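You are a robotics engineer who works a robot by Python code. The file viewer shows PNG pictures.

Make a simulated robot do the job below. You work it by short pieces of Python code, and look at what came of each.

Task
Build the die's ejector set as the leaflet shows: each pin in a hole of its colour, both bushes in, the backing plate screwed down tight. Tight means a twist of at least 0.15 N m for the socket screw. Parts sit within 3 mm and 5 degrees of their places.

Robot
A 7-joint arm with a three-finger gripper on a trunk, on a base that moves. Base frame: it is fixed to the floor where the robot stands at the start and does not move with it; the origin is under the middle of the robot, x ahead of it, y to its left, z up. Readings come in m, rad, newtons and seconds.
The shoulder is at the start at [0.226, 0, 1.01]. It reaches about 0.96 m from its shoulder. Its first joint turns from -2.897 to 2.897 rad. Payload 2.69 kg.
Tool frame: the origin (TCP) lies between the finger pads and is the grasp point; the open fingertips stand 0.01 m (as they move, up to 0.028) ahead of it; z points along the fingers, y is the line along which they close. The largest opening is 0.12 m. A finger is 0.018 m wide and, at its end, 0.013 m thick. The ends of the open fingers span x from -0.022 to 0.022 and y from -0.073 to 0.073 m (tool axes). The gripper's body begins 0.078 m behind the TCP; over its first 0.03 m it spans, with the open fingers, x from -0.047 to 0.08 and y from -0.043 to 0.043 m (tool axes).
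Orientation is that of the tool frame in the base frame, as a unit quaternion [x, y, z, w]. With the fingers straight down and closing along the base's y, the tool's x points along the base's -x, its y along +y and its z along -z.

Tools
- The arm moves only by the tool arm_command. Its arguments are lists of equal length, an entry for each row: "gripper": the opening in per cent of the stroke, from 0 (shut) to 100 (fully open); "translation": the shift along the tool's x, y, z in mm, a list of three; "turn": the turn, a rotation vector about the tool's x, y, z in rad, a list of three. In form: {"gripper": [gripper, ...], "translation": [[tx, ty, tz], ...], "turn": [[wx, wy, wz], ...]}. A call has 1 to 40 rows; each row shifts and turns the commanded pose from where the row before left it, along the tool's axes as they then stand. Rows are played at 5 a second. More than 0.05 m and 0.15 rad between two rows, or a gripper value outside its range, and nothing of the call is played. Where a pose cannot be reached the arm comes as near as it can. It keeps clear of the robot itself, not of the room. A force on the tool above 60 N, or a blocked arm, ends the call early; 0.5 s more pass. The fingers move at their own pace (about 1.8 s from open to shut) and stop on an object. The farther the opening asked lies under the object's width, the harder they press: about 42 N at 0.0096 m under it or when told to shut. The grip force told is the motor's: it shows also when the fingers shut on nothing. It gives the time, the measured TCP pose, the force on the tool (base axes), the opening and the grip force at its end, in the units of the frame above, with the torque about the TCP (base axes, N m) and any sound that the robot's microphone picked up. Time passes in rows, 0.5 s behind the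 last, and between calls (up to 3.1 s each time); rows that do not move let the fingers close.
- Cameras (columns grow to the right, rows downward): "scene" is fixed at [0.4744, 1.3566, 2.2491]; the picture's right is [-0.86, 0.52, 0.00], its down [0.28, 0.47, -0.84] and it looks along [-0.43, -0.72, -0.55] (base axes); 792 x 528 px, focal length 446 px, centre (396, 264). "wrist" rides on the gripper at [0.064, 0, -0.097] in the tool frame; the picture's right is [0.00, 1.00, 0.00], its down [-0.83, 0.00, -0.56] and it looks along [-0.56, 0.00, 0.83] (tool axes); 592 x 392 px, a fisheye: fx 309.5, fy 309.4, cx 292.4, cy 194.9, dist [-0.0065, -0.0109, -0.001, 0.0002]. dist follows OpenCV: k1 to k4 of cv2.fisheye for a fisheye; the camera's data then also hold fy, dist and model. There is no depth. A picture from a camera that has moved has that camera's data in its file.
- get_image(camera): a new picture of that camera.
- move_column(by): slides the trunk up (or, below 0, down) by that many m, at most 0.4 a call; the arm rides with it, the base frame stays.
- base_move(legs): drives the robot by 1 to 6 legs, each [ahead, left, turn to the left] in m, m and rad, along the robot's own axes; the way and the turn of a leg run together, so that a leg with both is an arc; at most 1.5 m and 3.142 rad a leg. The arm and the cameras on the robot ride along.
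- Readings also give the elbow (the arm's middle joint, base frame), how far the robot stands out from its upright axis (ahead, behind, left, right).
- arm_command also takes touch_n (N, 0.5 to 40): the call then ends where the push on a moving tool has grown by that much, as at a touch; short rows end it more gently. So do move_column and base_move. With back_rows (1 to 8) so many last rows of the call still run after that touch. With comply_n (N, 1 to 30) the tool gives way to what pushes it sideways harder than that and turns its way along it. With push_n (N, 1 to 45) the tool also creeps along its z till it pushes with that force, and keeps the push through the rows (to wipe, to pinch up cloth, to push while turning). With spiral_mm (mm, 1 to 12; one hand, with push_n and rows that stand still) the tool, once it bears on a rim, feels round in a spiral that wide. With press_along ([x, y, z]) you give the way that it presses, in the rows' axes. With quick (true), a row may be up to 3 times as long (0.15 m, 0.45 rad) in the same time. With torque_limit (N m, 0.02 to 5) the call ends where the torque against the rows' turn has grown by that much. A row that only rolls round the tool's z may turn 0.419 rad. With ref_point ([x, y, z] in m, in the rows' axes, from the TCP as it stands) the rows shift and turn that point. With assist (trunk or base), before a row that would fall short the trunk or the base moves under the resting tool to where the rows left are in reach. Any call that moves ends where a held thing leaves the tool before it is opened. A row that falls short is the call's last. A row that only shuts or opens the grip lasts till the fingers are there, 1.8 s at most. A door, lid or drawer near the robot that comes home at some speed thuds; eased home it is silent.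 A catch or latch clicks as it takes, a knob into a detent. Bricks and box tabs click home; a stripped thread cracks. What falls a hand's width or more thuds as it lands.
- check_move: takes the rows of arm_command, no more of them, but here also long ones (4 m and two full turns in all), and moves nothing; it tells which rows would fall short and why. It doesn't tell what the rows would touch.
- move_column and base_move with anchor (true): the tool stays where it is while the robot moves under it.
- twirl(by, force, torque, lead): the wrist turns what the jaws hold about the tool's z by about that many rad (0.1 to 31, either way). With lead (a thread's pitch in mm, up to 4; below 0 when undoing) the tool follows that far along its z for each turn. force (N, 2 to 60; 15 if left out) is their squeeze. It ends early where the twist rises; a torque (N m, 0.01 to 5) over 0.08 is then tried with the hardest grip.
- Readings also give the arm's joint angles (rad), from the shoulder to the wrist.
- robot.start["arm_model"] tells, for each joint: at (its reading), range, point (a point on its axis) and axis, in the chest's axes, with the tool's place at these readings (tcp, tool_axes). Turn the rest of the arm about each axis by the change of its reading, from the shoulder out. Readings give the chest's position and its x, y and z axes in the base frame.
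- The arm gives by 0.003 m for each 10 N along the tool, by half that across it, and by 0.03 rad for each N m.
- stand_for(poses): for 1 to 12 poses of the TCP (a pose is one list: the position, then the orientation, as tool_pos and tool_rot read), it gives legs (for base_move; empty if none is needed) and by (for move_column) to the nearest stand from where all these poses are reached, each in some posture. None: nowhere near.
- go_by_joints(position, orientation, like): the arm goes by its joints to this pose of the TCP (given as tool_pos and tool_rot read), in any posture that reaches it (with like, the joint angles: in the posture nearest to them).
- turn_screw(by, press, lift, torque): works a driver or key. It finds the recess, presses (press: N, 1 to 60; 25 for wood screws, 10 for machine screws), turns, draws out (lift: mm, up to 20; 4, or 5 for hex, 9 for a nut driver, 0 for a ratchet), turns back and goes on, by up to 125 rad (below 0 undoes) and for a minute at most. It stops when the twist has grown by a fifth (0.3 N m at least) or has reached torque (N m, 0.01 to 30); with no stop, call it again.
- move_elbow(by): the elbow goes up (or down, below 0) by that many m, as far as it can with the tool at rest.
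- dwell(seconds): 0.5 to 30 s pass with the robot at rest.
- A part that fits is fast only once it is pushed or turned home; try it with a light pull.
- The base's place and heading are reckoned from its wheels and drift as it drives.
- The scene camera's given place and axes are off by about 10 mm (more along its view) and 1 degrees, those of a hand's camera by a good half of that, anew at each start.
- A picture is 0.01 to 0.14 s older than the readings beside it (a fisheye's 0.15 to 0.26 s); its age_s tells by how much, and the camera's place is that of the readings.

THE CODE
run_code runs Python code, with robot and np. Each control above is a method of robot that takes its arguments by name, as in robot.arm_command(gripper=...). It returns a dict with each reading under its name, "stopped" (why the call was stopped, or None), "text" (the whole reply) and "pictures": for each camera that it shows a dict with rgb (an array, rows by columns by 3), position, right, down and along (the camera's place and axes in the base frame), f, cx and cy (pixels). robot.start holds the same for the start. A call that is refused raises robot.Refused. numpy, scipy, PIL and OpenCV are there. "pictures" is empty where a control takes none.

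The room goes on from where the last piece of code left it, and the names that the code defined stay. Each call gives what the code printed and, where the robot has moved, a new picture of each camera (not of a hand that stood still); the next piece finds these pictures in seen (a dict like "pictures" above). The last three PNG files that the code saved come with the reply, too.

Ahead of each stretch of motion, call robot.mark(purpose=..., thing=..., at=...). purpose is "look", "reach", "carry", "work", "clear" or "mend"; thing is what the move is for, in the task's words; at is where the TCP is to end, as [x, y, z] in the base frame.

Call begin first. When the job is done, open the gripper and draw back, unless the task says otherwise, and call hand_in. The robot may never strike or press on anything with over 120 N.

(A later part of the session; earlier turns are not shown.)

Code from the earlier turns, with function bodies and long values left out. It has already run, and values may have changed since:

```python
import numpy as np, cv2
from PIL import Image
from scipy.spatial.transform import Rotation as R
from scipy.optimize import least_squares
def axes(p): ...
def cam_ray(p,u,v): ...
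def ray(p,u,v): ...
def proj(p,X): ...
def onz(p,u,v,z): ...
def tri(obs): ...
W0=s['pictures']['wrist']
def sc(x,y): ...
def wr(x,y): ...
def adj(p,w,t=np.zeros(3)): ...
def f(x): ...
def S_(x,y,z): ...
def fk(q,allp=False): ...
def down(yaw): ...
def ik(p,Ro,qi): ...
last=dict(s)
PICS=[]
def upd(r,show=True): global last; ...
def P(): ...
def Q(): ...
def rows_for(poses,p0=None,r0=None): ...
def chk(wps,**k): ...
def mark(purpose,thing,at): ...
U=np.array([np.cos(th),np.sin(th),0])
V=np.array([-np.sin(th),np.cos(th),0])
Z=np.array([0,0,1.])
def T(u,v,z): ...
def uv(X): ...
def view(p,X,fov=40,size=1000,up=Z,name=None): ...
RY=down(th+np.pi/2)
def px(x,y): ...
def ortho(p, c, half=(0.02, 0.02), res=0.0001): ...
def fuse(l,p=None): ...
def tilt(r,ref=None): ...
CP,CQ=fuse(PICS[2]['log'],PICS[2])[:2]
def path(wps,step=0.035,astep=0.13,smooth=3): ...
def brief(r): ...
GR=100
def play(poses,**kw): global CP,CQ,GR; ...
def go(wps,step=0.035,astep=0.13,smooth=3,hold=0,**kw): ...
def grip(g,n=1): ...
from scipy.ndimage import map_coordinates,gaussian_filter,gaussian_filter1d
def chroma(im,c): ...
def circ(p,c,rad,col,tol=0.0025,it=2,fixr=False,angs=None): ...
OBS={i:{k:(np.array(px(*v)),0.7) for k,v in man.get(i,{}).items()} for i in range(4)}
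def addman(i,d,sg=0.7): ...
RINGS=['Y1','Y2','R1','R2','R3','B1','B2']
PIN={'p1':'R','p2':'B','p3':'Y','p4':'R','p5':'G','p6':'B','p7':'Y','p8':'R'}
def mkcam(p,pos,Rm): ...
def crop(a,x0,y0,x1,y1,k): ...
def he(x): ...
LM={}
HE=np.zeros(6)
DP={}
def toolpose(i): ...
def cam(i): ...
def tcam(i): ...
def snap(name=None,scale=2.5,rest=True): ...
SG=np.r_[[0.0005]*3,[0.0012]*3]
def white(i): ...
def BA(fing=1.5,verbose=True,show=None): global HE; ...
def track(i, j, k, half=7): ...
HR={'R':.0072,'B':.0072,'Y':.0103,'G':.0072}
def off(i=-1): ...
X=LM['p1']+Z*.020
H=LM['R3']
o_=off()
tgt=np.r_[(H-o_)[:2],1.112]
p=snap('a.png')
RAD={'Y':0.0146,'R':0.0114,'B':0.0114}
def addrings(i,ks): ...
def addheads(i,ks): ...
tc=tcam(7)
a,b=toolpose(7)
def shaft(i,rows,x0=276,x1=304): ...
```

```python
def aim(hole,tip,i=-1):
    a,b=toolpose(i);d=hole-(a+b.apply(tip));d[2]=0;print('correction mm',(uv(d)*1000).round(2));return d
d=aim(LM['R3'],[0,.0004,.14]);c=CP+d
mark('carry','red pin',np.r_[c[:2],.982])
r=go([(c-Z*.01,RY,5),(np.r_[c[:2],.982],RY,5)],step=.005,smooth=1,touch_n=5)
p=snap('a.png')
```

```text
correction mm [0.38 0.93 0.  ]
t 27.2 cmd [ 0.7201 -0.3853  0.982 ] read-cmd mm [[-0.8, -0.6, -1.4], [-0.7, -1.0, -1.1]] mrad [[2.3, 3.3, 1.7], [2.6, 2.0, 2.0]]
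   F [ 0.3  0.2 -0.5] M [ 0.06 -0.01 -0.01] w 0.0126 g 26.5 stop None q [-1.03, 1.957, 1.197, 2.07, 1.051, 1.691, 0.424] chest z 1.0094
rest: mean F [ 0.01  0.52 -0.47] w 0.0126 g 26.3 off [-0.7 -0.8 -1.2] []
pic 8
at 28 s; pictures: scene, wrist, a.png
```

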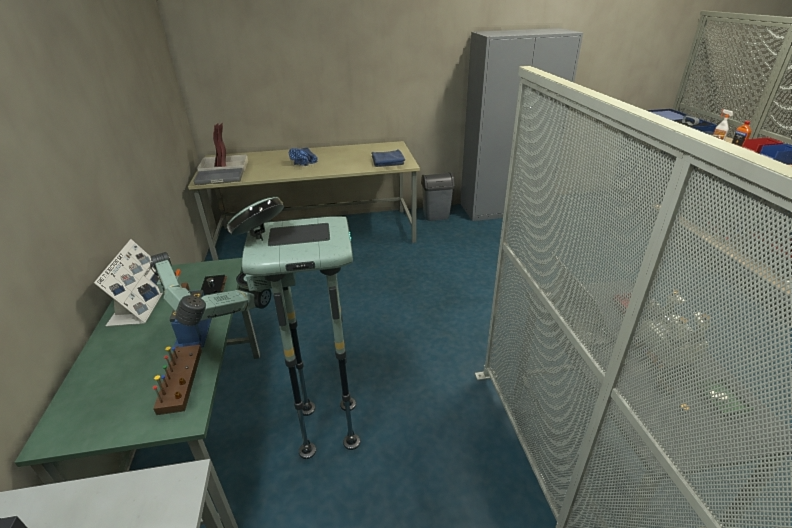

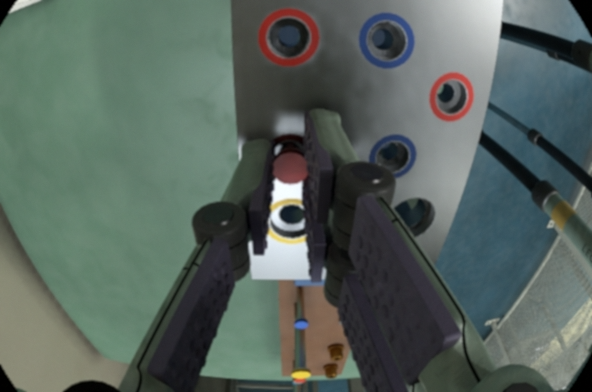

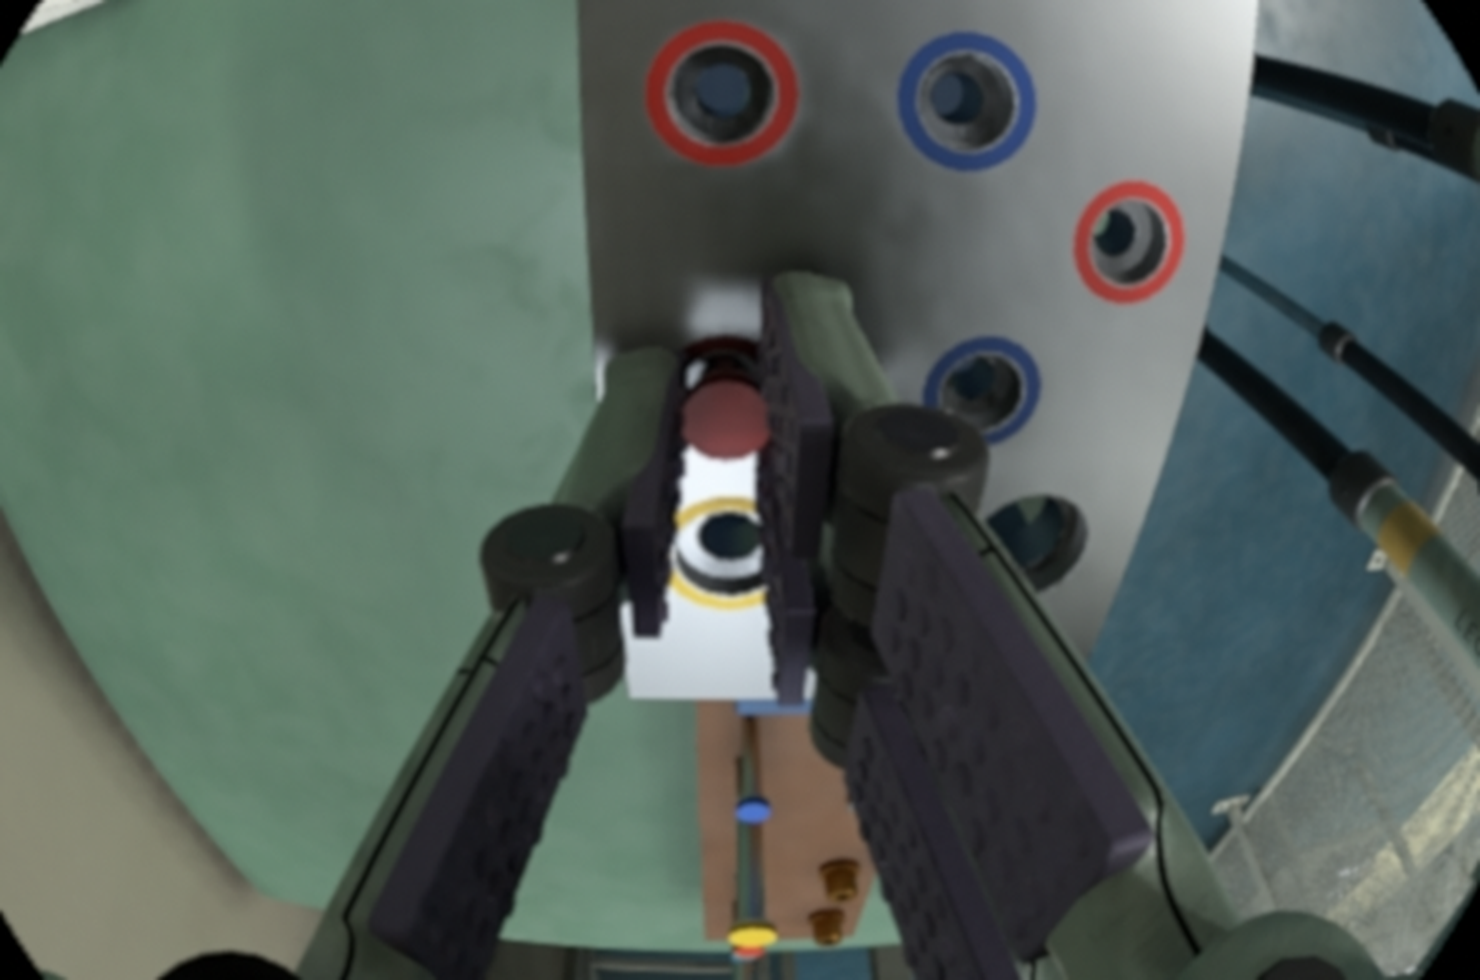

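```python
addrings(8,['R1','R2','B1','B2'])
BA(show=RINGS+list(PIN))
mark('clear','red pin',CP)
grip(25)
p=snap()
Image.fromarray(crop(p['rgb'],210,90,370,260,7)).save('b.png')
```

```text
R1 [0.5 0.5] 10.97 0.05 | R2 [0.3 0.6] 11.02 0.04 | B1 [0.5 0.7] 10.94 0.07 | B2 [0.4 0.2] 10.78 0.09 | 
HE [-6.03 -0.56  9.1   0.75 13.17 -1.49] sd [0.35 0.35 0.48 1.36 1.72 1.6 ] cost 32.548263605376384 182
0 dp [-0.2 -1.  -0.1] [-0.3  0.1  0.2] rms 0.42 {'kb2': [-1.4, -0.3]}
1 dp [-0.5  1.7  0. ] [0.2 1.2 1.6] rms 0.34 {}
2 dp [ 0.2 -0.1  0.1] [ 0.9 -0.1 -4.9] rms 0.32 {}
3 dp [ 0.3 -3.3 -0. ] [-0.5  0.3  0.2] rms 0.23 {}
4 dp [ 0.1 -2.4  6.3] [ 0.1 -0.1 -0.6] rms 0.2 {}
5 dp [0.1 0.2 0. ] [ 0.1 -0.3 -0.2] rms 0.25 {}
6 dp [-0.   0.1  0. ] [ 0.2 -0.   0.3] rms 0.33 {}
7 dp [-0.1  0.  -0.1] [-0.2  0.1  0.2] rms 0.25 {}
8 dp [-0.2 -0.5  0.2] [-0.1  0.1 -0.1] rms 0.04 {}
Y1 [ 0.6545 -0.4751  0.9519] [0.4 0.4 0.6]
R1 [ 0.6512 -0.4172  0.9519] [0.3 0.4 0.6]
B1 [ 0.6833 -0.437   0.9519] [0.4 0.4 0.6]
B2 [ 0.6741 -0.3871  0.9519] [0.4 0.4 0.6]
R2 [ 0.7202 -0.4358  0.9519] [0.4 0.4 0.6]
R3 [ 0.719  -0.3859  0.9519] [0.4 0.4 0.6]
Y2 [ 0.7178 -0.351   0.9519] [0.4 0.4 0.6]
p1 [ 0.7052 -0.2096  0.9239] [0.4 0.5 1. ]
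p4 [ 0.7048 -0.0834  0.9239] [0.7 1.1 1. ]
p5 [ 0.7047 -0.0397  0.9074] [1.3 2.8 2.2]
p6 [0.7045 0.0022 0.8933] [1.2 2.  1.6]
p7 [0.7046 0.0425 0.9339] [1.4 2.7 1.5]
p2 [ 0.705  -0.1673  0.8933] [0.6 1.  1.6]
p3 [ 0.7049 -0.1253  0.9339] [0.7 1.5 1.5]
t 28.5 cmd [ 0.7201 -0.3853  0.982 ] read-cmd mm [[-0.9, -0.7, -1.3], [-0.8, -1.0, -1.1]] mrad [[0.6, 4.4, 1.7], [2.7, 2.0, 2.0]]
   F [0.8 0.2 0.5] M [-0.    0.03 -0.02] w 0.0306 g 0.0 stop None q [-1.03, 1.957, 1.197, 2.07, 1.051, 1.691, 0.424] chest z 1.0094
    mean force: [0.29, 0.16, -0.04]
rest: mean F [0.28 0.26 0.  ] w 0.0306 g 0.0 off [-0.8 -0.8 -1.2] []
pic 9
at 29 s; pictures: scene, wrist, b.png
```

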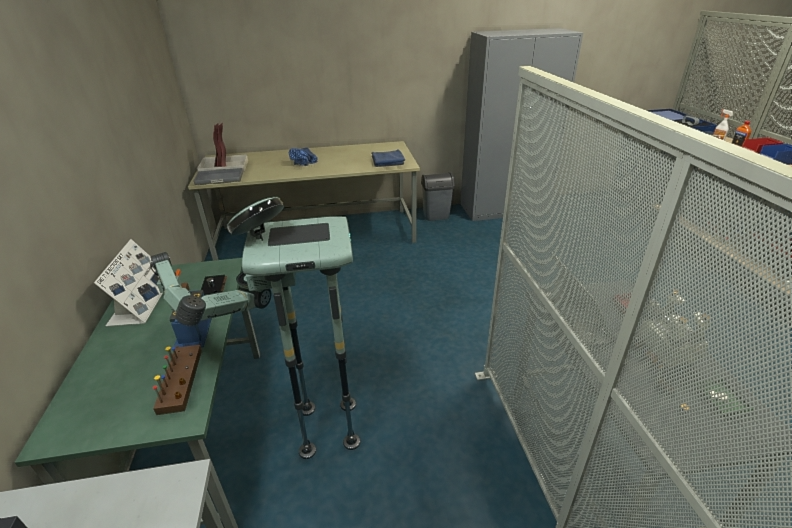

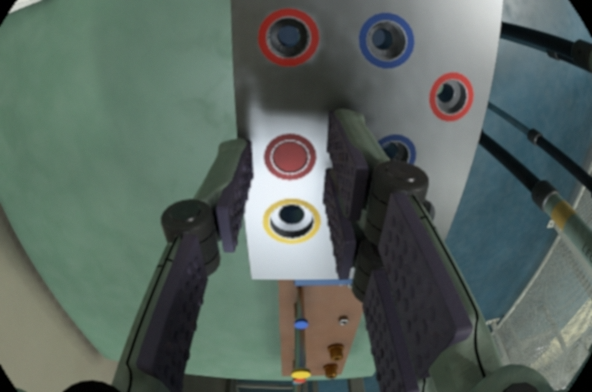

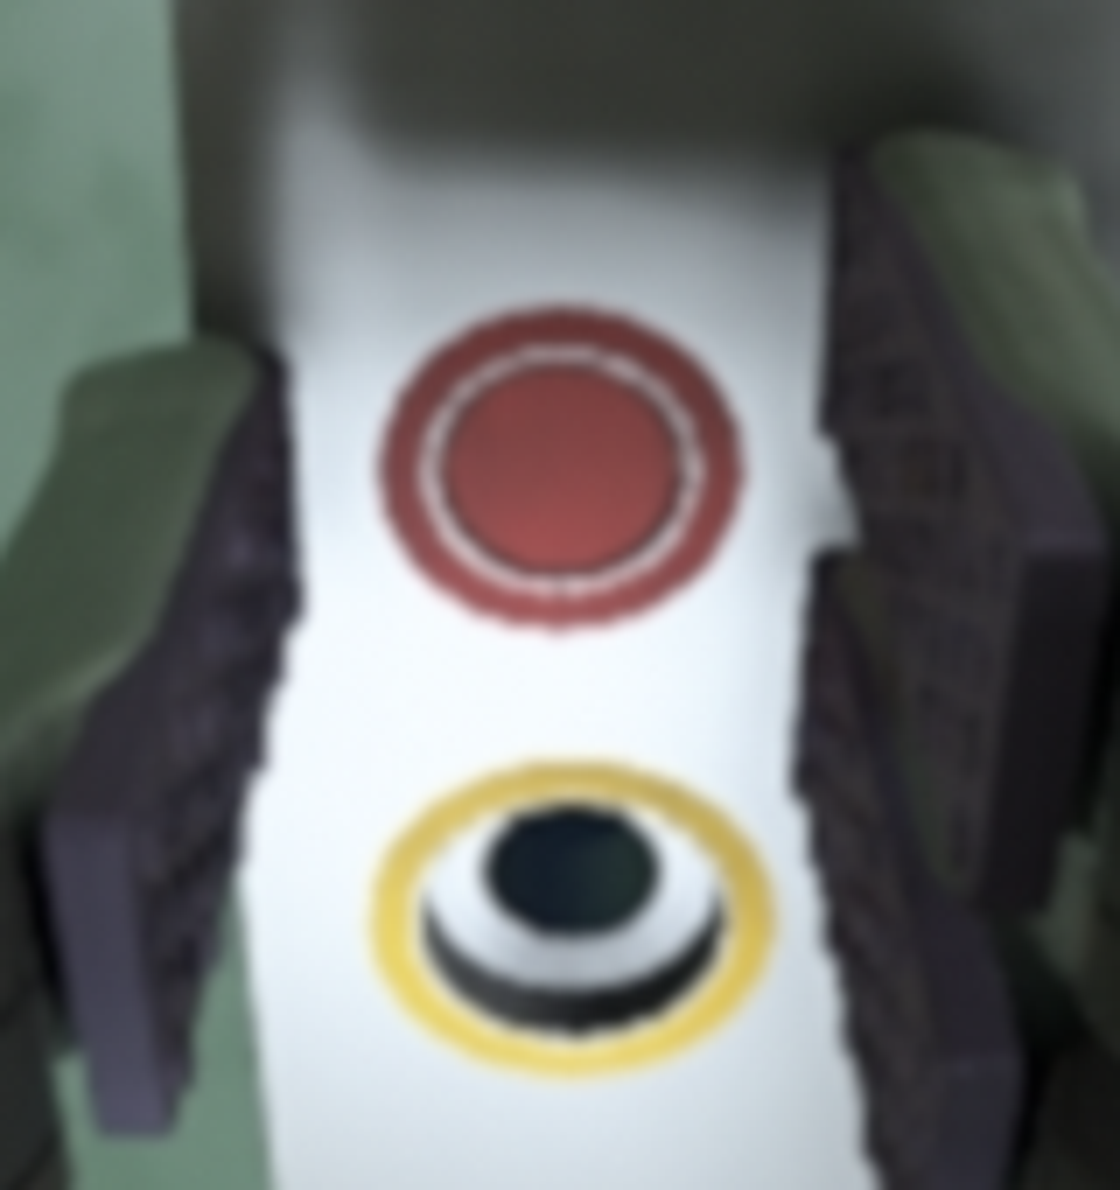

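```python
NM={'R':'red pin','B':'blue pin','Y':'yellow pin'};OPEN={'R':25,'B':25,'Y':30};SHUT={'R':5,'B':5,'Y':10.5}
OR=T(-.0008,.0001,-.0008)
def reach_pin(k):
    c=PIN[k];X=LM[k]+Z*.020;g=OPEN[c];t=X-OR
    mark('reach',NM[c],X)
    go([(np.r_[CP[:2],1.012],RY,g,.02),(np.r_[t[:2],1.008],RY,g,.04),(t+Z*.02,RY,g,.025),(t,RY,g,.014)])
    p=snap();a,b=toolpose(-1)
    cc,rad,e=circ(cam(-1),LM[k],HR[c],c,it=3);h=b.inv().apply(cc-a);print('head in tool mm',(h*1000).round(1),rad,e)
    return h
h=reach_pin('p3')
```

```text
t 32.0 cmd [ 0.7057 -0.1254  0.9547] read-cmd mm [[-0.5, 0.1, 0.6], [-1.0, 1.1, 1.1]] mrad [[3.4, 5.0, 1.7], [3.4, 3.0, 1.2]]
   F [ 0.2  0.3 -0.2] M [-0.01 -0.01  0.  ] w 0.0363 g 0.1 stop None q [-1.576, 1.815, 1.241, 1.981, 1.211, 1.768, 1.089] chest z 1.0118
rest: mean F [-0.18  0.05  0.08] w 0.0363 g 0.1 off [-0.9  0.4  1. ] []
pic 10
head in tool mm [-0.6 -0.5 21.7] 0.010162915864111027 0.18610318010617127
at 33 s; pictures: scene, wrist
```

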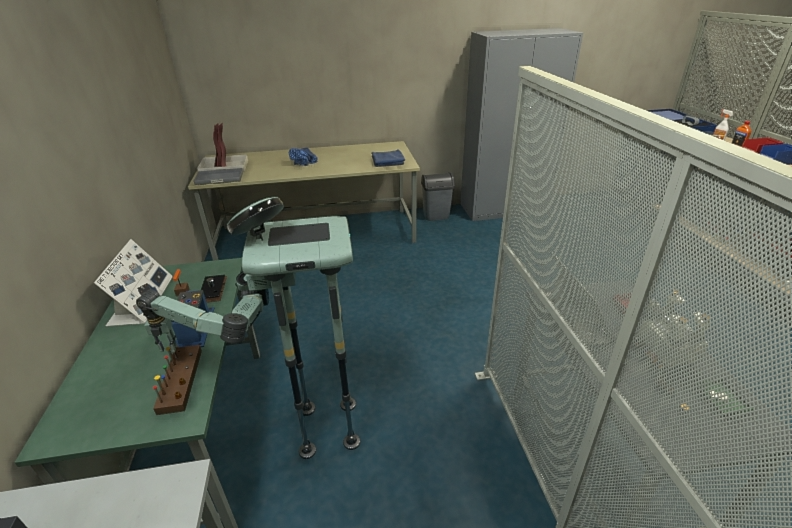

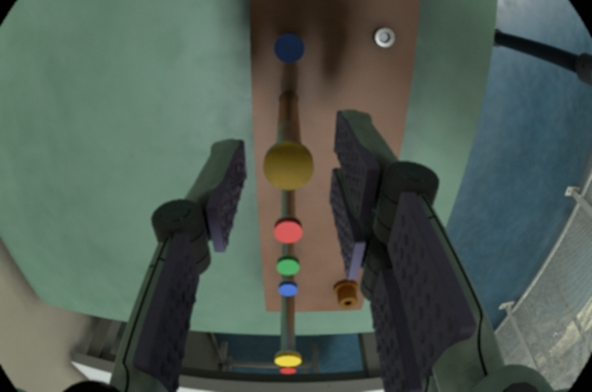

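```python
addheads(10,['p2','p3','p4','p5','p6']);BA(show=list(PIN),verbose=False);print({k:uv(LM[k]) for k in PIN if k in LM})
def loc(i):
    i=i%len(PICS);a,b=fuse(PICS[i]['log'],PICS[i])[:2];t,r=he(HE);ks=[k for k in OBS[i] if k in LM]
    L=np.array([LM[k] for k in ks]);o=np.array([OBS[i][k][0] for k in ks]);sg=np.array([OBS[i][k][1] for k in ks])
    def f(d):
        rt=R.from_rotvec(d[3:])*b;return np.r_[((proj(mkcam(W0,a+d[:3]+rt.apply(t),(rt*r).as_matrix()),L)-o)/sg[:,None]).ravel(),d/SG]
    x=least_squares(f,np.zeros(6),x_scale=.001,loss='soft_l1');DP[i]=x.x;print('loc',(uv(x.x[:3])*1000).round(1),(uv(x.x[3:])*1000).round(1),'res',np.abs(x.fun[:-6]).max().round(1))
def vis(i,ks,mg=14):
    out=[]
    for k in ks:
        u,v=proj(cam(i),LM[k])
        if mg<u<592-mg and mg<v<380 and not(v>100 and 292<u<350+max(0,v-110)*.9) and not(v>130 and 230-(v-130)*.7<u<300): out.append(k)
    return out
LEN={'R':.12,'Y':.13,'B':.09}
def carry_pin(k,hole,h):
    c=PIN[k];g=SHUT[c];d=CQ.apply(h-[0,.0003,.020])
    play([(CP+d,RY,GR),(CP+d,RY,g)])
    assert last['grip_force']>15 and last['width']>g*.0012+.003
    H=LM[hole];mark('carry',NM[c],H+Z*.03)
    a=CP.copy();z=H[2]+.02+LEN[c]+.016;tgt=np.r_[(H+T(.0008,.0008,0))[:2],z]
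    go([(a+Z*.04,RY,g,.016),(a+Z*.065,RY,g,.025),(T(a@U,max(min(a@V-.03,-.24),-.26),z+.004),RY,g,.04),(tgt,RY,g)])
    p=snap();addrings(-1,vis(-1,RINGS));loc(-1);a,b=toolpose(-1)
    print('hole in tool',b.inv().apply(H-a)*1000,'tilt',tilt(b))
    tc=tcam(-1);im=crop(p['rgb'],240,55,340,195,8).copy();rs={'R':.0035,'B':.0035,'Y':.006}[c];an=np.linspace(0,2*np.pi,40)
    for zz,rr in((.02+LEN[c],rs),(.02,HR[c])):
        for q in (proj(tc,np.c_[rr*np.cos(an),.0004+rr*np.sin(an),np.full(40,zz)])+.5-[240,55])*8: cv2.circle(im,tuple(int(x) for x in q),1,(0,255,0),-1)
    Image.fromarray(im).save('b.png')
carry_pin('p3','Y2',h)
shaft(-1,[95,100,110,125,135],272,306)
```

```text
p2 [0.4 0.2] 7.16 0.09 | p3 [0.5 0.9] 10.16 0.19 | p4 [0.4 1.3] 7.24 0.09 | p5 [0.4 1.3] 7.42 0.17 | p6 [0.4 0.5] 7.55 0.25 | 
HE [-5.95 -0.58  9.09  0.32 13.06 -1.11] sd [0.35 0.34 0.48 1.31 1.61 1.51] cost 34.47046974526155 192
{'p1': array([ 0.7054, -0.2093,  0.9237]), 'p2': array([ 0.7051, -0.1675,  0.8938]), 'p3': array([ 0.7051, -0.1247,  0.9336]), 'p4': array([ 0.705 , -0.0826,  0.9237]), 'p5': array([ 0.7049, -0.0387,  0.907 ]), 'p6': array([0.7047, 0.0017, 0.8938]), 'p7': array([0.7048, 0.0435, 0.9337])}
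t 33.6 cmd [ 0.7065 -0.1248  0.953 ] read-cmd mm [[-0.6, -1.0, 0.7], [-0.9, 0.1, 1.4]] mrad [[0.6, 4.4, 1.7], [1.8, 2.3, 2.3]]
   F [ 1.5  0.2 -0.6] M [-0.01 -0.    0.01] w 0.0187 g 24.2 stop None q [-1.574, 1.813, 1.244, 1.981, 1.213, 1.765, 1.087] chest z 1.0118
t 36.8 cmd [ 0.7187 -0.3501  1.1178] read-cmd mm [[-0.2, -2.4, -0.3], [-0.2, -1.6, -0.2]] mrad [[0.6, 4.4, 1.7], [1.1, 1.3, 3.7]]
   F [ 0.2  0.1 -1.2] M [-0.    0.01 -0.02] w 0.0187 g 23.6 stop None q [-1.089, 2.119, 1.012, 1.787, 0.873, 1.909, 0.585] chest z 1.0092
rest: mean F [-0.12 -0.03 -1.5 ] w 0.0187 g 23.3 off [-0.  -2.  -0.4] []
pic 11
Y2 [ 0.3 -0.6] 14.01 0.09 | R3 [ 0.3 -0.5] 10.97 0.04 | B2 [ 0.3 -0.5] 11.01 0.07 | 
loc [-0.3  0.5  0.1] [0.3 0.2 0. ] res 0.2
hole in tool [ -0.2098   0.0995 165.7708] tilt [0.0017 0.0027 0.0026]
95 281.35 297.5 y,z [  0.2 129.7] dia 11.52
100 281.2 298.1 y,z [  0.4 116.6] dia 11.4
110 280.0 298.4 y,z [ 0.  94.4] dia 11.2
125 279.05 299.85 y,z [ 0.2 68.4] dia 11.07
135 277.7 301.05 y,z [ 0.1 54.4] dia 11.49
at 37 s; pictures: scene, wrist, b.png
```

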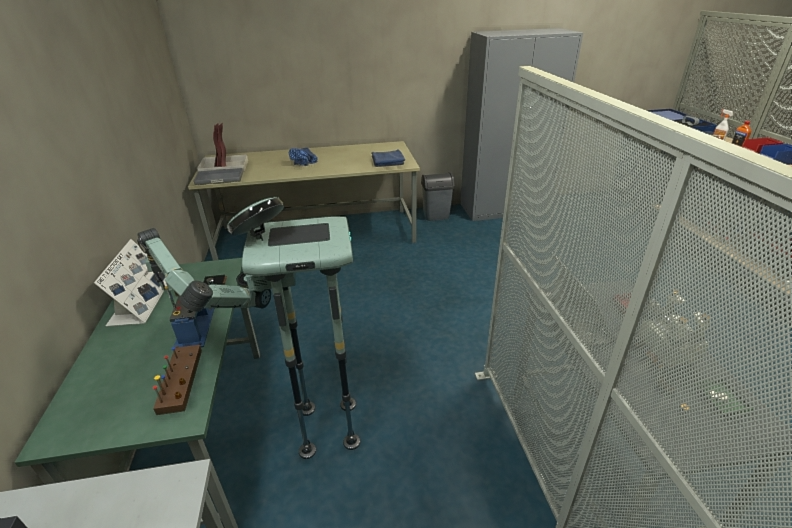

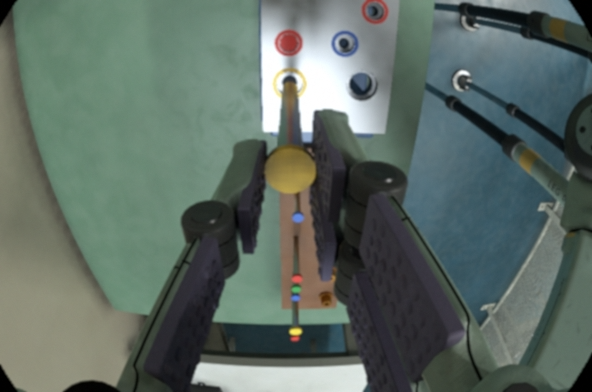

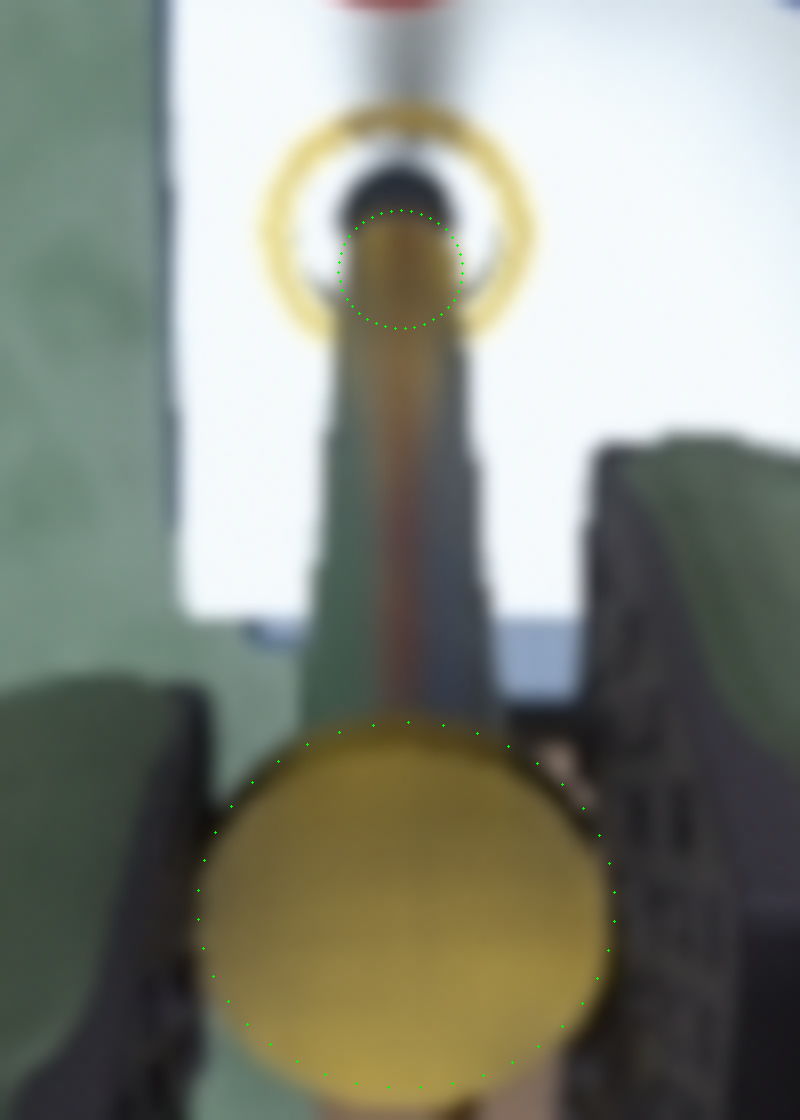

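```python
RAD={'Y':0.0141,'R':0.011,'B':0.011}
def insert_pin(k,hole,tip):
    c_=PIN[k];g=SHUT[c_]
    d=aim(LM[hole],tip);c=CP+d
    mark('carry',NM[c_],np.r_[c[:2],.982])
    r=go([(c-Z*.01,RY,g),(np.r_[c[:2],.9825]+T(.0005,-.0003,0),RY,g)],step=.005,smooth=1,touch_n=5)
    if r['stopped'] or 'touch' in r['text']: snap('a.png');return False
    mark('clear',NM[c_],CP)
    grip(OPEN[c_]);p=snap()
    Image.fromarray(crop(p['rgb'],220,100,360,220,5)).save('c.png')
    c1,r1,e1=circ(cam(-1),LM[hole],RAD[c_],c_,tol=.0015,it=3);c2,r2,e2=circ(cam(-1),c1,HR[c_]-.0003,c_,tol=.0008,it=3)
    print('ring',r1,e1,'head',r2,e2,'offset mm',uv(c2-c1)*1000)
    return np.linalg.norm(c2-c1)<.0007 and e1<.2 and e2<.2
if insert_pin('p3','Y2',[-.0001,.0002,.148]): h=reach_pin('p2')
```

```text
correction mm [0.05 0.14 0.  ]
t 43.3 cmd [ 0.7192 -0.3502  0.9825] read-cmd mm [[-0.8, -0.1, 1.6], [-1.2, -1.1, 0.4]] mrad [[2.3, 3.3, 1.7], [2.5, 3.1, 2.2]]
   F [ 0.7  0.5 -2.1] M [0.   0.   0.02] w 0.0187 g 23.8 stop None q [-1.126, 1.951, 1.183, 2.077, 1.047, 1.702, 0.508] chest z 1.0091
t 44.0 cmd [ 0.7192 -0.3502  0.9825] read-cmd mm [[-0.8, -0.1, 1.6], [-1.3, -1.0, 0.5]] mrad [[2.3, 3.3, 1.7], [2.5, 3.0, 2.2]]
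   F [ 0.9  1.1 -0.2] M [-0.    0.01 -0.02] w 0.0359 g 0.0 stop None q [-1.126, 1.951, 1.183, 2.077, 1.047, 1.702, 0.508] chest z 1.0092
    mean force: [-0.06, 0.17, -0.37]
rest: mean F [-0.04 -0.15 -0.06] w 0.0359 g 0.0 off [-1.1 -0.6  1.1] []
pic 12
ring 0.013826740447811939 0.07479514200623913 head 0.009857304184286993 0.050458186395418075 offset mm [-0.1252 -0.1716  0.    ]
t 47.5 cmd [ 0.7059 -0.1676  0.9146] read-cmd mm [[-1.8, 0.1, 0.8], [-2.1, 0.4, 1.2]] mrad [[3.4, 5.0, 1.7], [3.1, 2.6, 3.3]]
   F [ 0.4  0.3 -0.2] M [ 0.04 -0.01  0.  ] w 0.0298 g 0.1 stop None q [-1.548, 1.826, 1.316, 2.094, 1.223, 1.66, 0.974] chest z 1.0091
rest: mean F [0.04 0.01 0.22] w 0.0298 g 0.1 off [-1.9  0.4  1.1] []
pic 13
head in tool mm [ 0.7 -1.6 22.1] 0.007426015639125282 0.40395211883019044
at 48 s; pictures: scene, wrist, c.png
```

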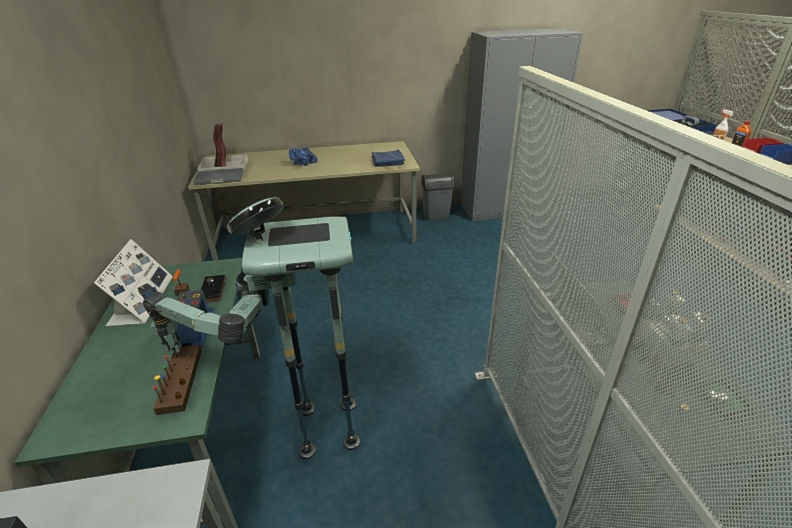

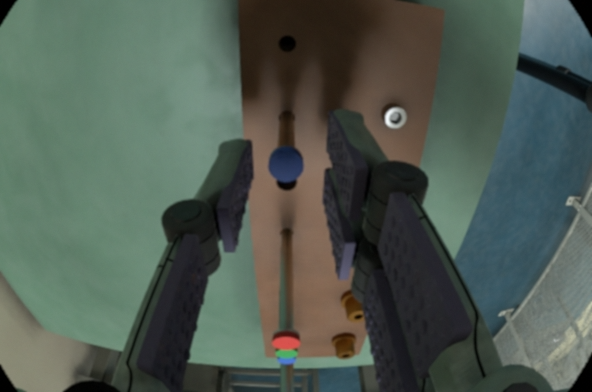

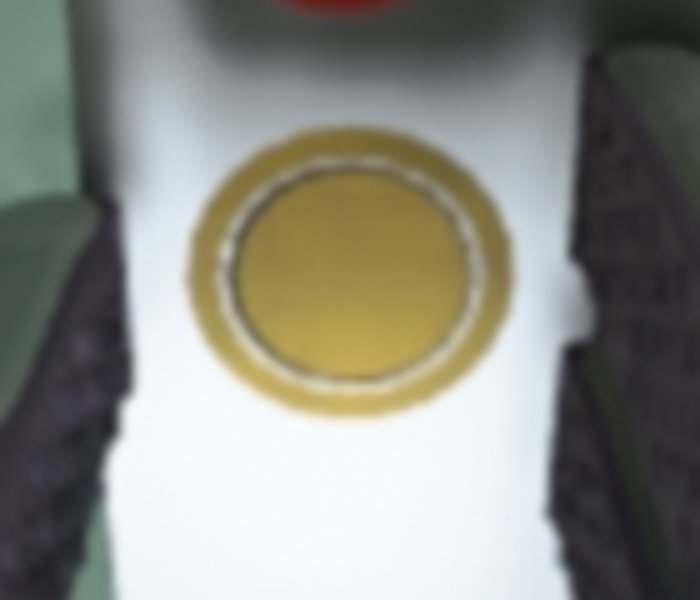

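```python
carry_pin('p2','B1',np.array([0,-.0016,.021]))
shaft(-1,[108,112,120,128,138])
```

```text
t 49.1 cmd [ 0.7078 -0.1676  0.9136] read-cmd mm [[-2.3, 0.0, 1.7], [-2.1, -0.0, 1.2]] mrad [[2.3, 3.3, 1.7], [2.6, 1.0, 2.2]]
   F [ 0.6  0.2 -0.9] M [ 0.   -0.01 -0.01] w 0.0131 g 22.0 stop None q [-1.543, 1.824, 1.319, 2.091, 1.227, 1.658, 0.974] chest z 1.0091
t 52.6 cmd [ 0.6841 -0.4362  1.0778] read-cmd mm [[-0.5, -0.0, 1.1], [-0.9, -0.1, 1.4]] mrad [[2.2, 3.3, 3.4], [3.2, 2.3, 3.2]]
   F [ 0.1  0.7 -0.3] M [-0.04  0.03  0.02] w 0.0131 g 22.1 stop None q [-0.901, 2.063, 1.005, 1.948, 0.88, 1.843, 0.278] chest z 1.0108
rest: mean F [ 0.08  0.19 -0.34] w 0.0131 g 21.6 off [-0.7 -0.8  0.3] []
pic 14
Y1 [0.1 0.3] 14.0 0.07 | R2 [0.2 0.3] 11.04 0.05 | B1 [0.3 0.4] 11.17 0.12 | 
loc [-0.2 -0.3 -0.1] [-0.2  0.1  0.3] res 0.5
hole in tool [  0.2607  -0.4614 126.3655] tilt [0.0034 0.0019 0.0033]
108 283.6 296.6 y,z [ 0.6 98.5] dia 8.07
112 283.95 296.7 y,z [ 0.7 90.5] dia 7.62
120 283.95 296.8 y,z [ 0.7 76.3] dia 7.14
128 282.55 296.85 y,z [ 0.3 63.9] dia 7.43
138 282.3 298.15 y,z [ 0.5 50.6] dia 7.63
at 53 s; pictures: scene, wrist, b.png
```

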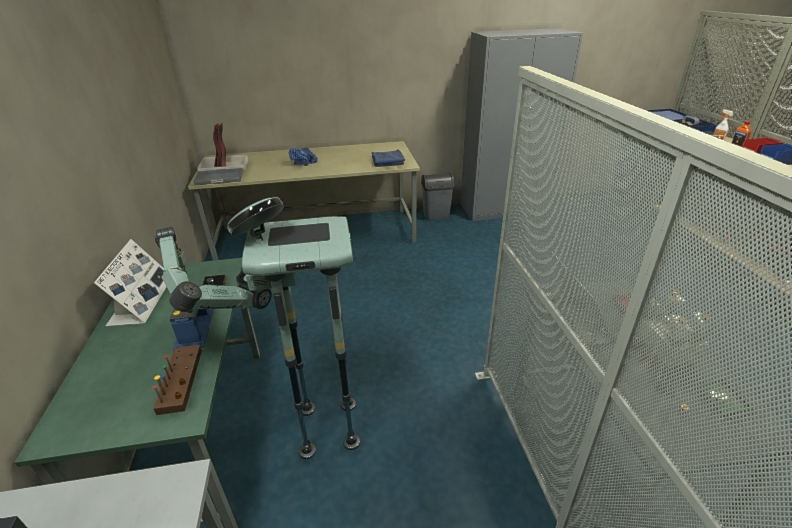

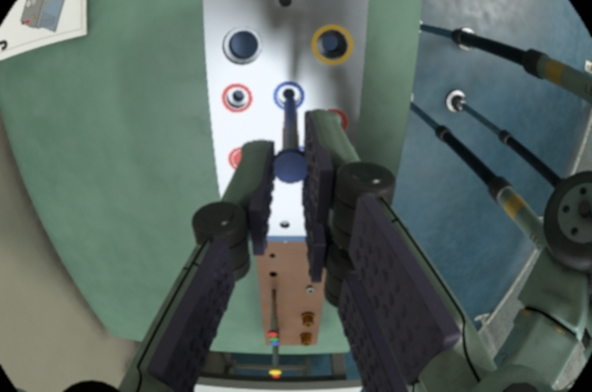

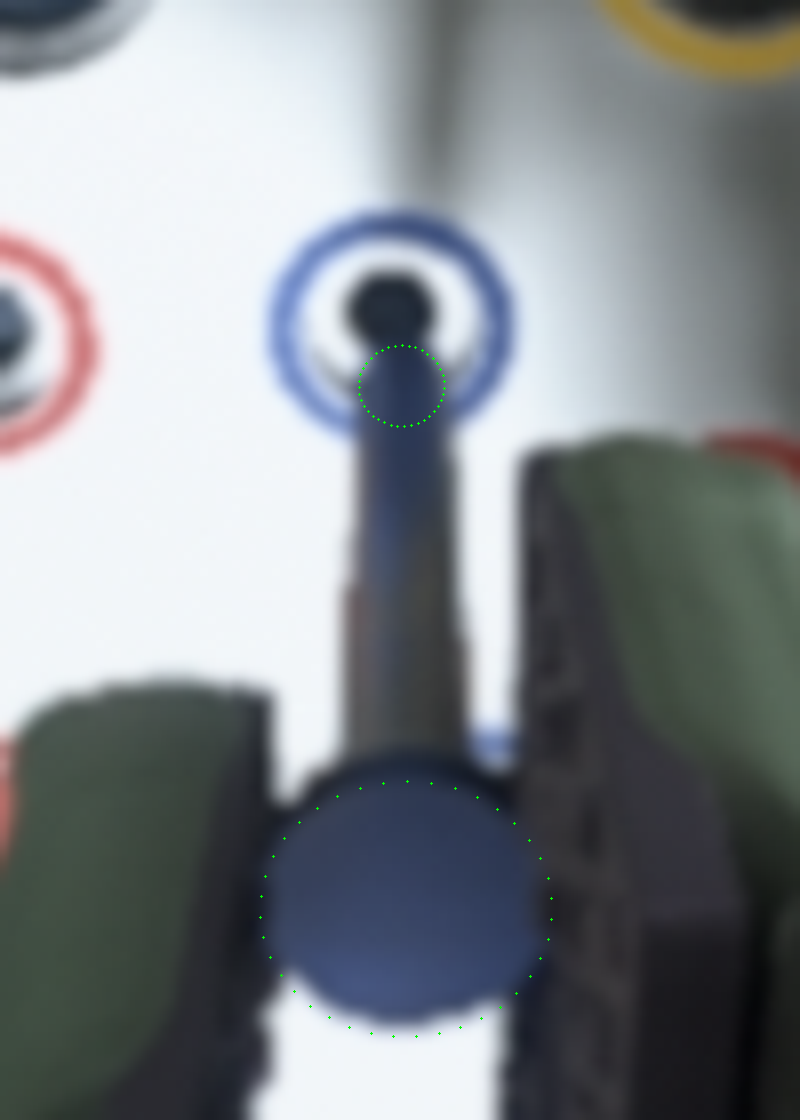

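```python
OR=T(-.0012,0,.0003)
if insert_pin('p2','B1',[.0002,.0006,.111]): h=reach_pin('p4')
```

```text
correction mm [ 1.03 -0.    0.  ]
t 57.5 cmd [ 0.6856 -0.4365  0.9825] read-cmd mm [[-1.7, 0.0, 0.3], [-1.4, 0.2, 0.8]] mrad [[5.6, 1.1, 3.4], [4.6, 2.7, 3.8]]
   F [ 0.1 -0.4 -0.3] M [0.04 0.01 0.  ] w 0.0131 g 21.6 stop None q [-0.918, 1.953, 1.152, 2.14, 1.021, 1.693, 0.23] chest z 1.0108
t 58.2 cmd [ 0.6856 -0.4365  0.9825] read-cmd mm [[-1.6, 0.1, 0.3], [-1.4, 0.2, 0.8]] mrad [[5.6, 1.1, 3.4], [4.6, 2.7, 3.8]]
   F [ 0.6 -0.9  0.4] M [-0.01  0.02 -0.04] w 0.0297 g 0.0 stop None q [-0.918, 1.953, 1.152, 2.14, 1.021, 1.693, 0.23] chest z 1.0108
    mean force: [0.28, 0.13, -0.24]
rest: mean F [ 0.15 -0.14 -0.03] w 0.0297 g 0.0 off [-1.5  0.1  0.5] []
pic 15
ring 0.01077376922693339 0.13585889494601994 head 0.006784549533707195 0.0651547363458895 offset mm [-0.1105 -0.1704  0.    ]
t 62.4 cmd [ 0.7062 -0.0826  0.9434] read-cmd mm [[-3.8, -1.8, 1.4], [-3.3, -1.3, 0.5]] mrad [[5.0, 3.8, 3.4], [3.6, 3.5, 1.5]]
   F [-0.6  0.4 -0.3] M [ 0.01 -0.01 -0.01] w 0.0297 g 0.2 stop None q [-1.625, 1.805, 1.285, 1.922, 1.25, 1.754, 1.21] chest z 1.0111
rest: mean F [-0.45 -0.14  0.14] w 0.0297 g 0.0 off [-3.4 -1.7  1.4] []
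pic 16
head in tool mm [ 0.7 -2.  20.6] 0.007089614861847883 0.48585581083395235
at 63 s; pictures: scene, wrist, c.png
```

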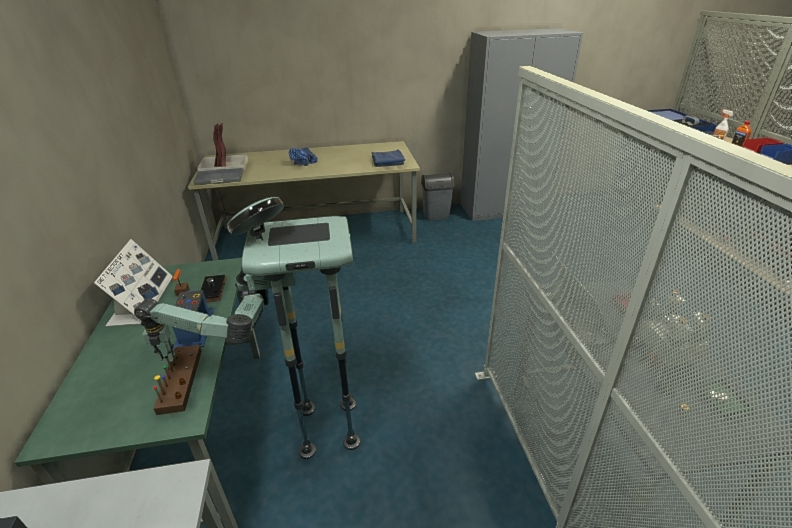

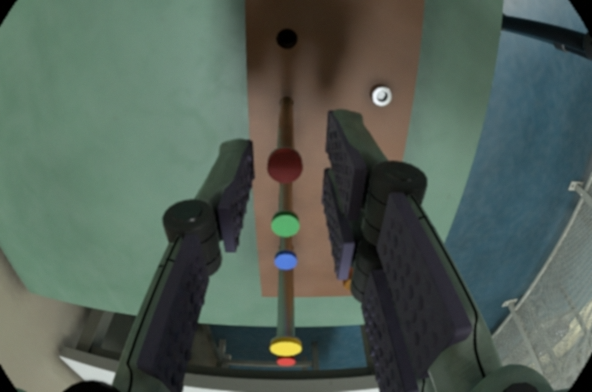

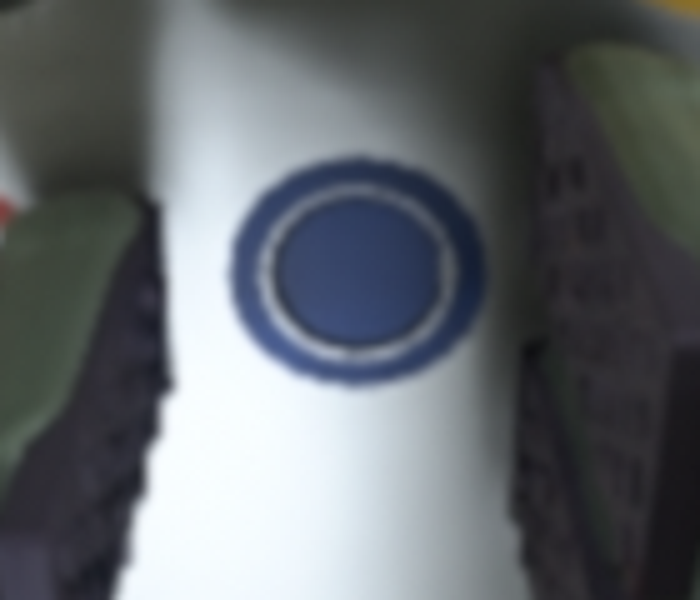

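```python
def sync():
    global CP,CQ
    CP,CQ=toolpose(-1)
OR=np.zeros(3)
def carry_pin(k,hole,h):
    sync()
    c=PIN[k];g=SHUT[c];d=CQ.apply(h-[0,.0003,.020])
    play([(CP+d,RY,GR),(CP+d,RY,g)])
    assert last['grip_force']>15 and last['width']>g*.0012+.003
    H=LM[hole];mark('carry',NM[c],H+Z*.03)
    a=CP.copy();z=H[2]+.02+LEN[c]+.016;tgt=np.r_[H[:2],z]
    w=[(a+Z*.04,RY,g,.016)]
    if a@V>-.06: w+=[(np.r_[a[:2],.907+.02+LEN[c]+.035],RY,g,.03)]
    else: w+=[(a+Z*.065,RY,g,.025)]
    go(w+[(T(a@U,max(min(a@V-.03,-.24),-.26),z+.004),RY,g,.04),(tgt,RY,g)])
    p=snap();addrings(-1,vis(-1,RINGS));loc(-1);sync();a,b=toolpose(-1)
    print('hole in tool',b.inv().apply(H-a)*1000,'tilt',tilt(b))
    tc=tcam(-1);im=crop(p['rgb'],240,55,340,195,6).copy();rs={'R':.0035,'B':.0035,'Y':.006}[c];an=np.linspace(0,2*np.pi,40)
    for zz,rr in((.02+LEN[c],rs),(.02,HR[c])):
        for q in (proj(tc,np.c_[rr*np.cos(an),.0004+rr*np.sin(an),np.full(40,zz)])+.5-[240,55])*6: cv2.circle(im,tuple(int(x) for x in q),1,(0,255,0),-1)
    Image.fromarray(im).save('b.png')
def insert_pin(k,hole,tip):
    c_=PIN[k];g=SHUT[c_]
    c=np.r_[(LM[hole]-RY.apply(tip))[:2],CP[2]];print('corr',uv(c-CP)*1000)
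    mark('carry',NM[c_],np.r_[c[:2],.982])
    r=go([(c-Z*.01,RY,g),(np.r_[c[:2],.982],RY,g)],step=.005,smooth=1,touch_n=5)
    if r['stopped'] or 'touch' in r['text']: snap('a.png');return False
    mark('clear',NM[c_],CP)
    grip(OPEN[c_]);p=snap()
    Image.fromarray(crop(p['rgb'],220,100,360,220,4)).save('c.png')
    addrings(-1,vis(-1,RINGS,30)+[hole]);loc(-1);sync()
    c1,r1,e1=circ(cam(-1),LM[hole],RAD[c_],c_,tol=.0015,it=3);c2,r2,e2=circ(cam(-1),c1,HR[c_]-.0003,c_,tol=.0008,it=3)
    print('ring',r1,e1,'head',r2,e2,'offset mm',uv(c2-c1)*1000)
    return np.linalg.norm(c2-c1)<.0007 and e1<.2 and e2<.2
addheads(16,['p5','p6']);addman(16,{'p7':(286.3*2.5,348*2.5)})
LM['p8']=LM['p4']+V*4*.0422
print(proj(cam(16),LM['p8']),proj(cam(16),LM['p7']))
carry_pin('p4','R2',np.array([-.0001,-.002,.0206]))
shaft(-1,[100,105,112,120,128,138])
```

```text
p5 [-0.2 -1.3] 7.45 0.14 | p6 [-0.1 -1. ] 7.53 0.22 | 
[284.8748 361.4066] [284.8105 348.1375]
t 64.2 cmd [ 0.7053 -0.0833  0.9437] read-cmd mm [[0.7, -0.2, 0.7], [0.4, -0.5, 0.6]] mrad [[3.9, 2.2, -6.6], [4.4, 1.8, -6.2]]
   F [-0.1  0.3  0.3] M [-0.02 -0.01  0.01] w 0.0132 g 25.0 stop None q [-1.618, 1.805, 1.286, 1.915, 1.253, 1.754, 1.218] chest z 1.0111
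t 68.0 cmd [ 0.7202 -0.4358  1.1078] read-cmd mm [[-1.7, 1.3, 1.5], [-0.1, 0.7, 0.7]] mrad [[-1.7, 1.1, -3.8], [-2.3, 1.0, -6.1]]
   F [ 0.3  0.6 -0.3] M [ 0.   -0.01  0.  ] w 0.0132 g 24.5 stop None q [-0.836, 2.086, 1.035, 1.778, 0.915, 1.909, 0.374] chest z 1.0107
rest: mean F [ 0.21 -0.5  -0.34] w 0.0132 g 25.0 off [-0.9  1.3  1.1] []
pic 17
Y1 [-0.5  0.2] 14.07 0.06 | R1 [-0.5  0.2] 11.11 0.06 | R2 [-0.4  0.3] 11.12 0.05 | B1 [-0.6  0.2] 11.01 0.11 | 
loc [ 0.4 -0.1 -0.2] [-0.1 -0.3 -0.1] res 0.5
hole in tool [  1.0262  -0.7236 156.7242] tilt [-0.0019  0.0012 -0.0045]
100 284.2 295.4 y,z [  0.5 116.6] dia 7.56
105 284.05 295.45 y,z [  0.4 105. ] dia 7.3
112 283.9 295.9 y,z [ 0.5 90.5] dia 7.17
120 283.35 296.85 y,z [ 0.5 76.3] dia 7.5
128 282.4 296.8 y,z [ 0.2 63.9] dia 7.48
138 281.65 303.45 y,z [ 1.6 50.7] dia 10.49
at 69 s; pictures: scene, wrist, b.png
```

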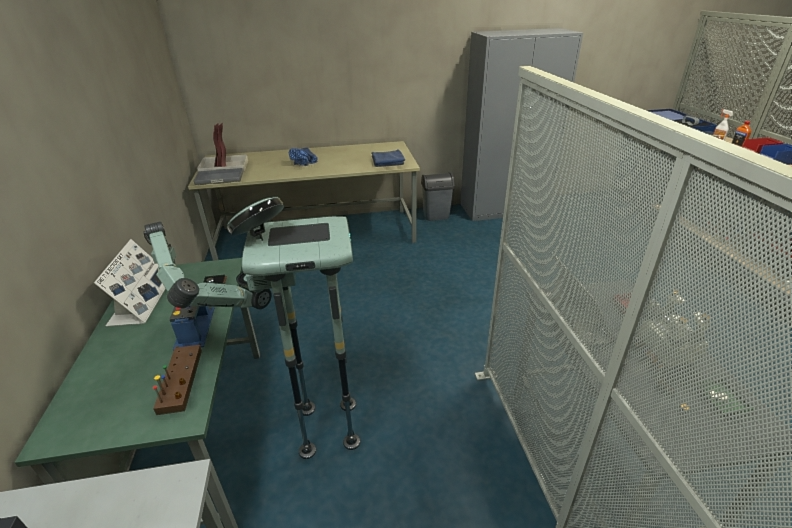

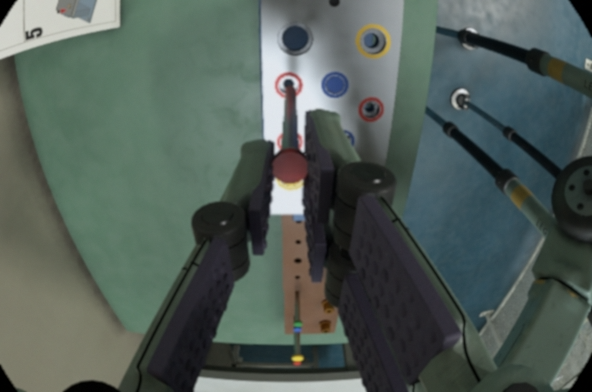

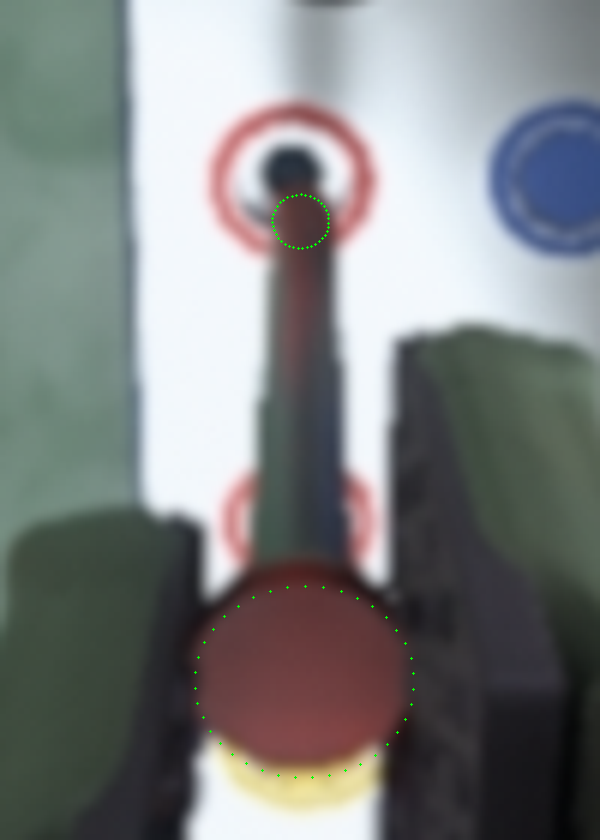

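```python
if insert_pin('p4','R2',[.0005,.0005,.141]): h=reach_pin('p7')
```

```text
corr [ 1.0264 -0.8304  0.    ]
t 70.4 cmd [ 0.7207 -0.4353  0.982 ] read-cmd mm [[0.9, -0.2, 102.3], [1.0, -1.0, 103.0]] mrad [[-2.8, -0.5, 3.4], [-0.9, -0.7, 2.2]]
   F [0.4 0.6 0.3] M [-0.02 -0.01 -0.02] w 0.0132 g 24.1 stop stopped in row 7: the force on the tool changed by as much as was asked; the commanded pose now lies on the row's line, as far along as the tool got q [-0.843, 2.058, 1.063, 1.831, 0.941, 1.869, 0.354] chest z 1.0107
    stopped in row 7: the force on the tool changed by as much as was asked; the commanded pose now lies on the row's line, as far along as the tool got
   resync [ 0.7217 -0.4359  1.0847]
rest: mean F [-0.23 -0.02  0.13] w 0.0132 g 24.1 off [0.6 1.1 0.2] []
pic 18
at 71 s; pictures: scene, wrist, a.png
```

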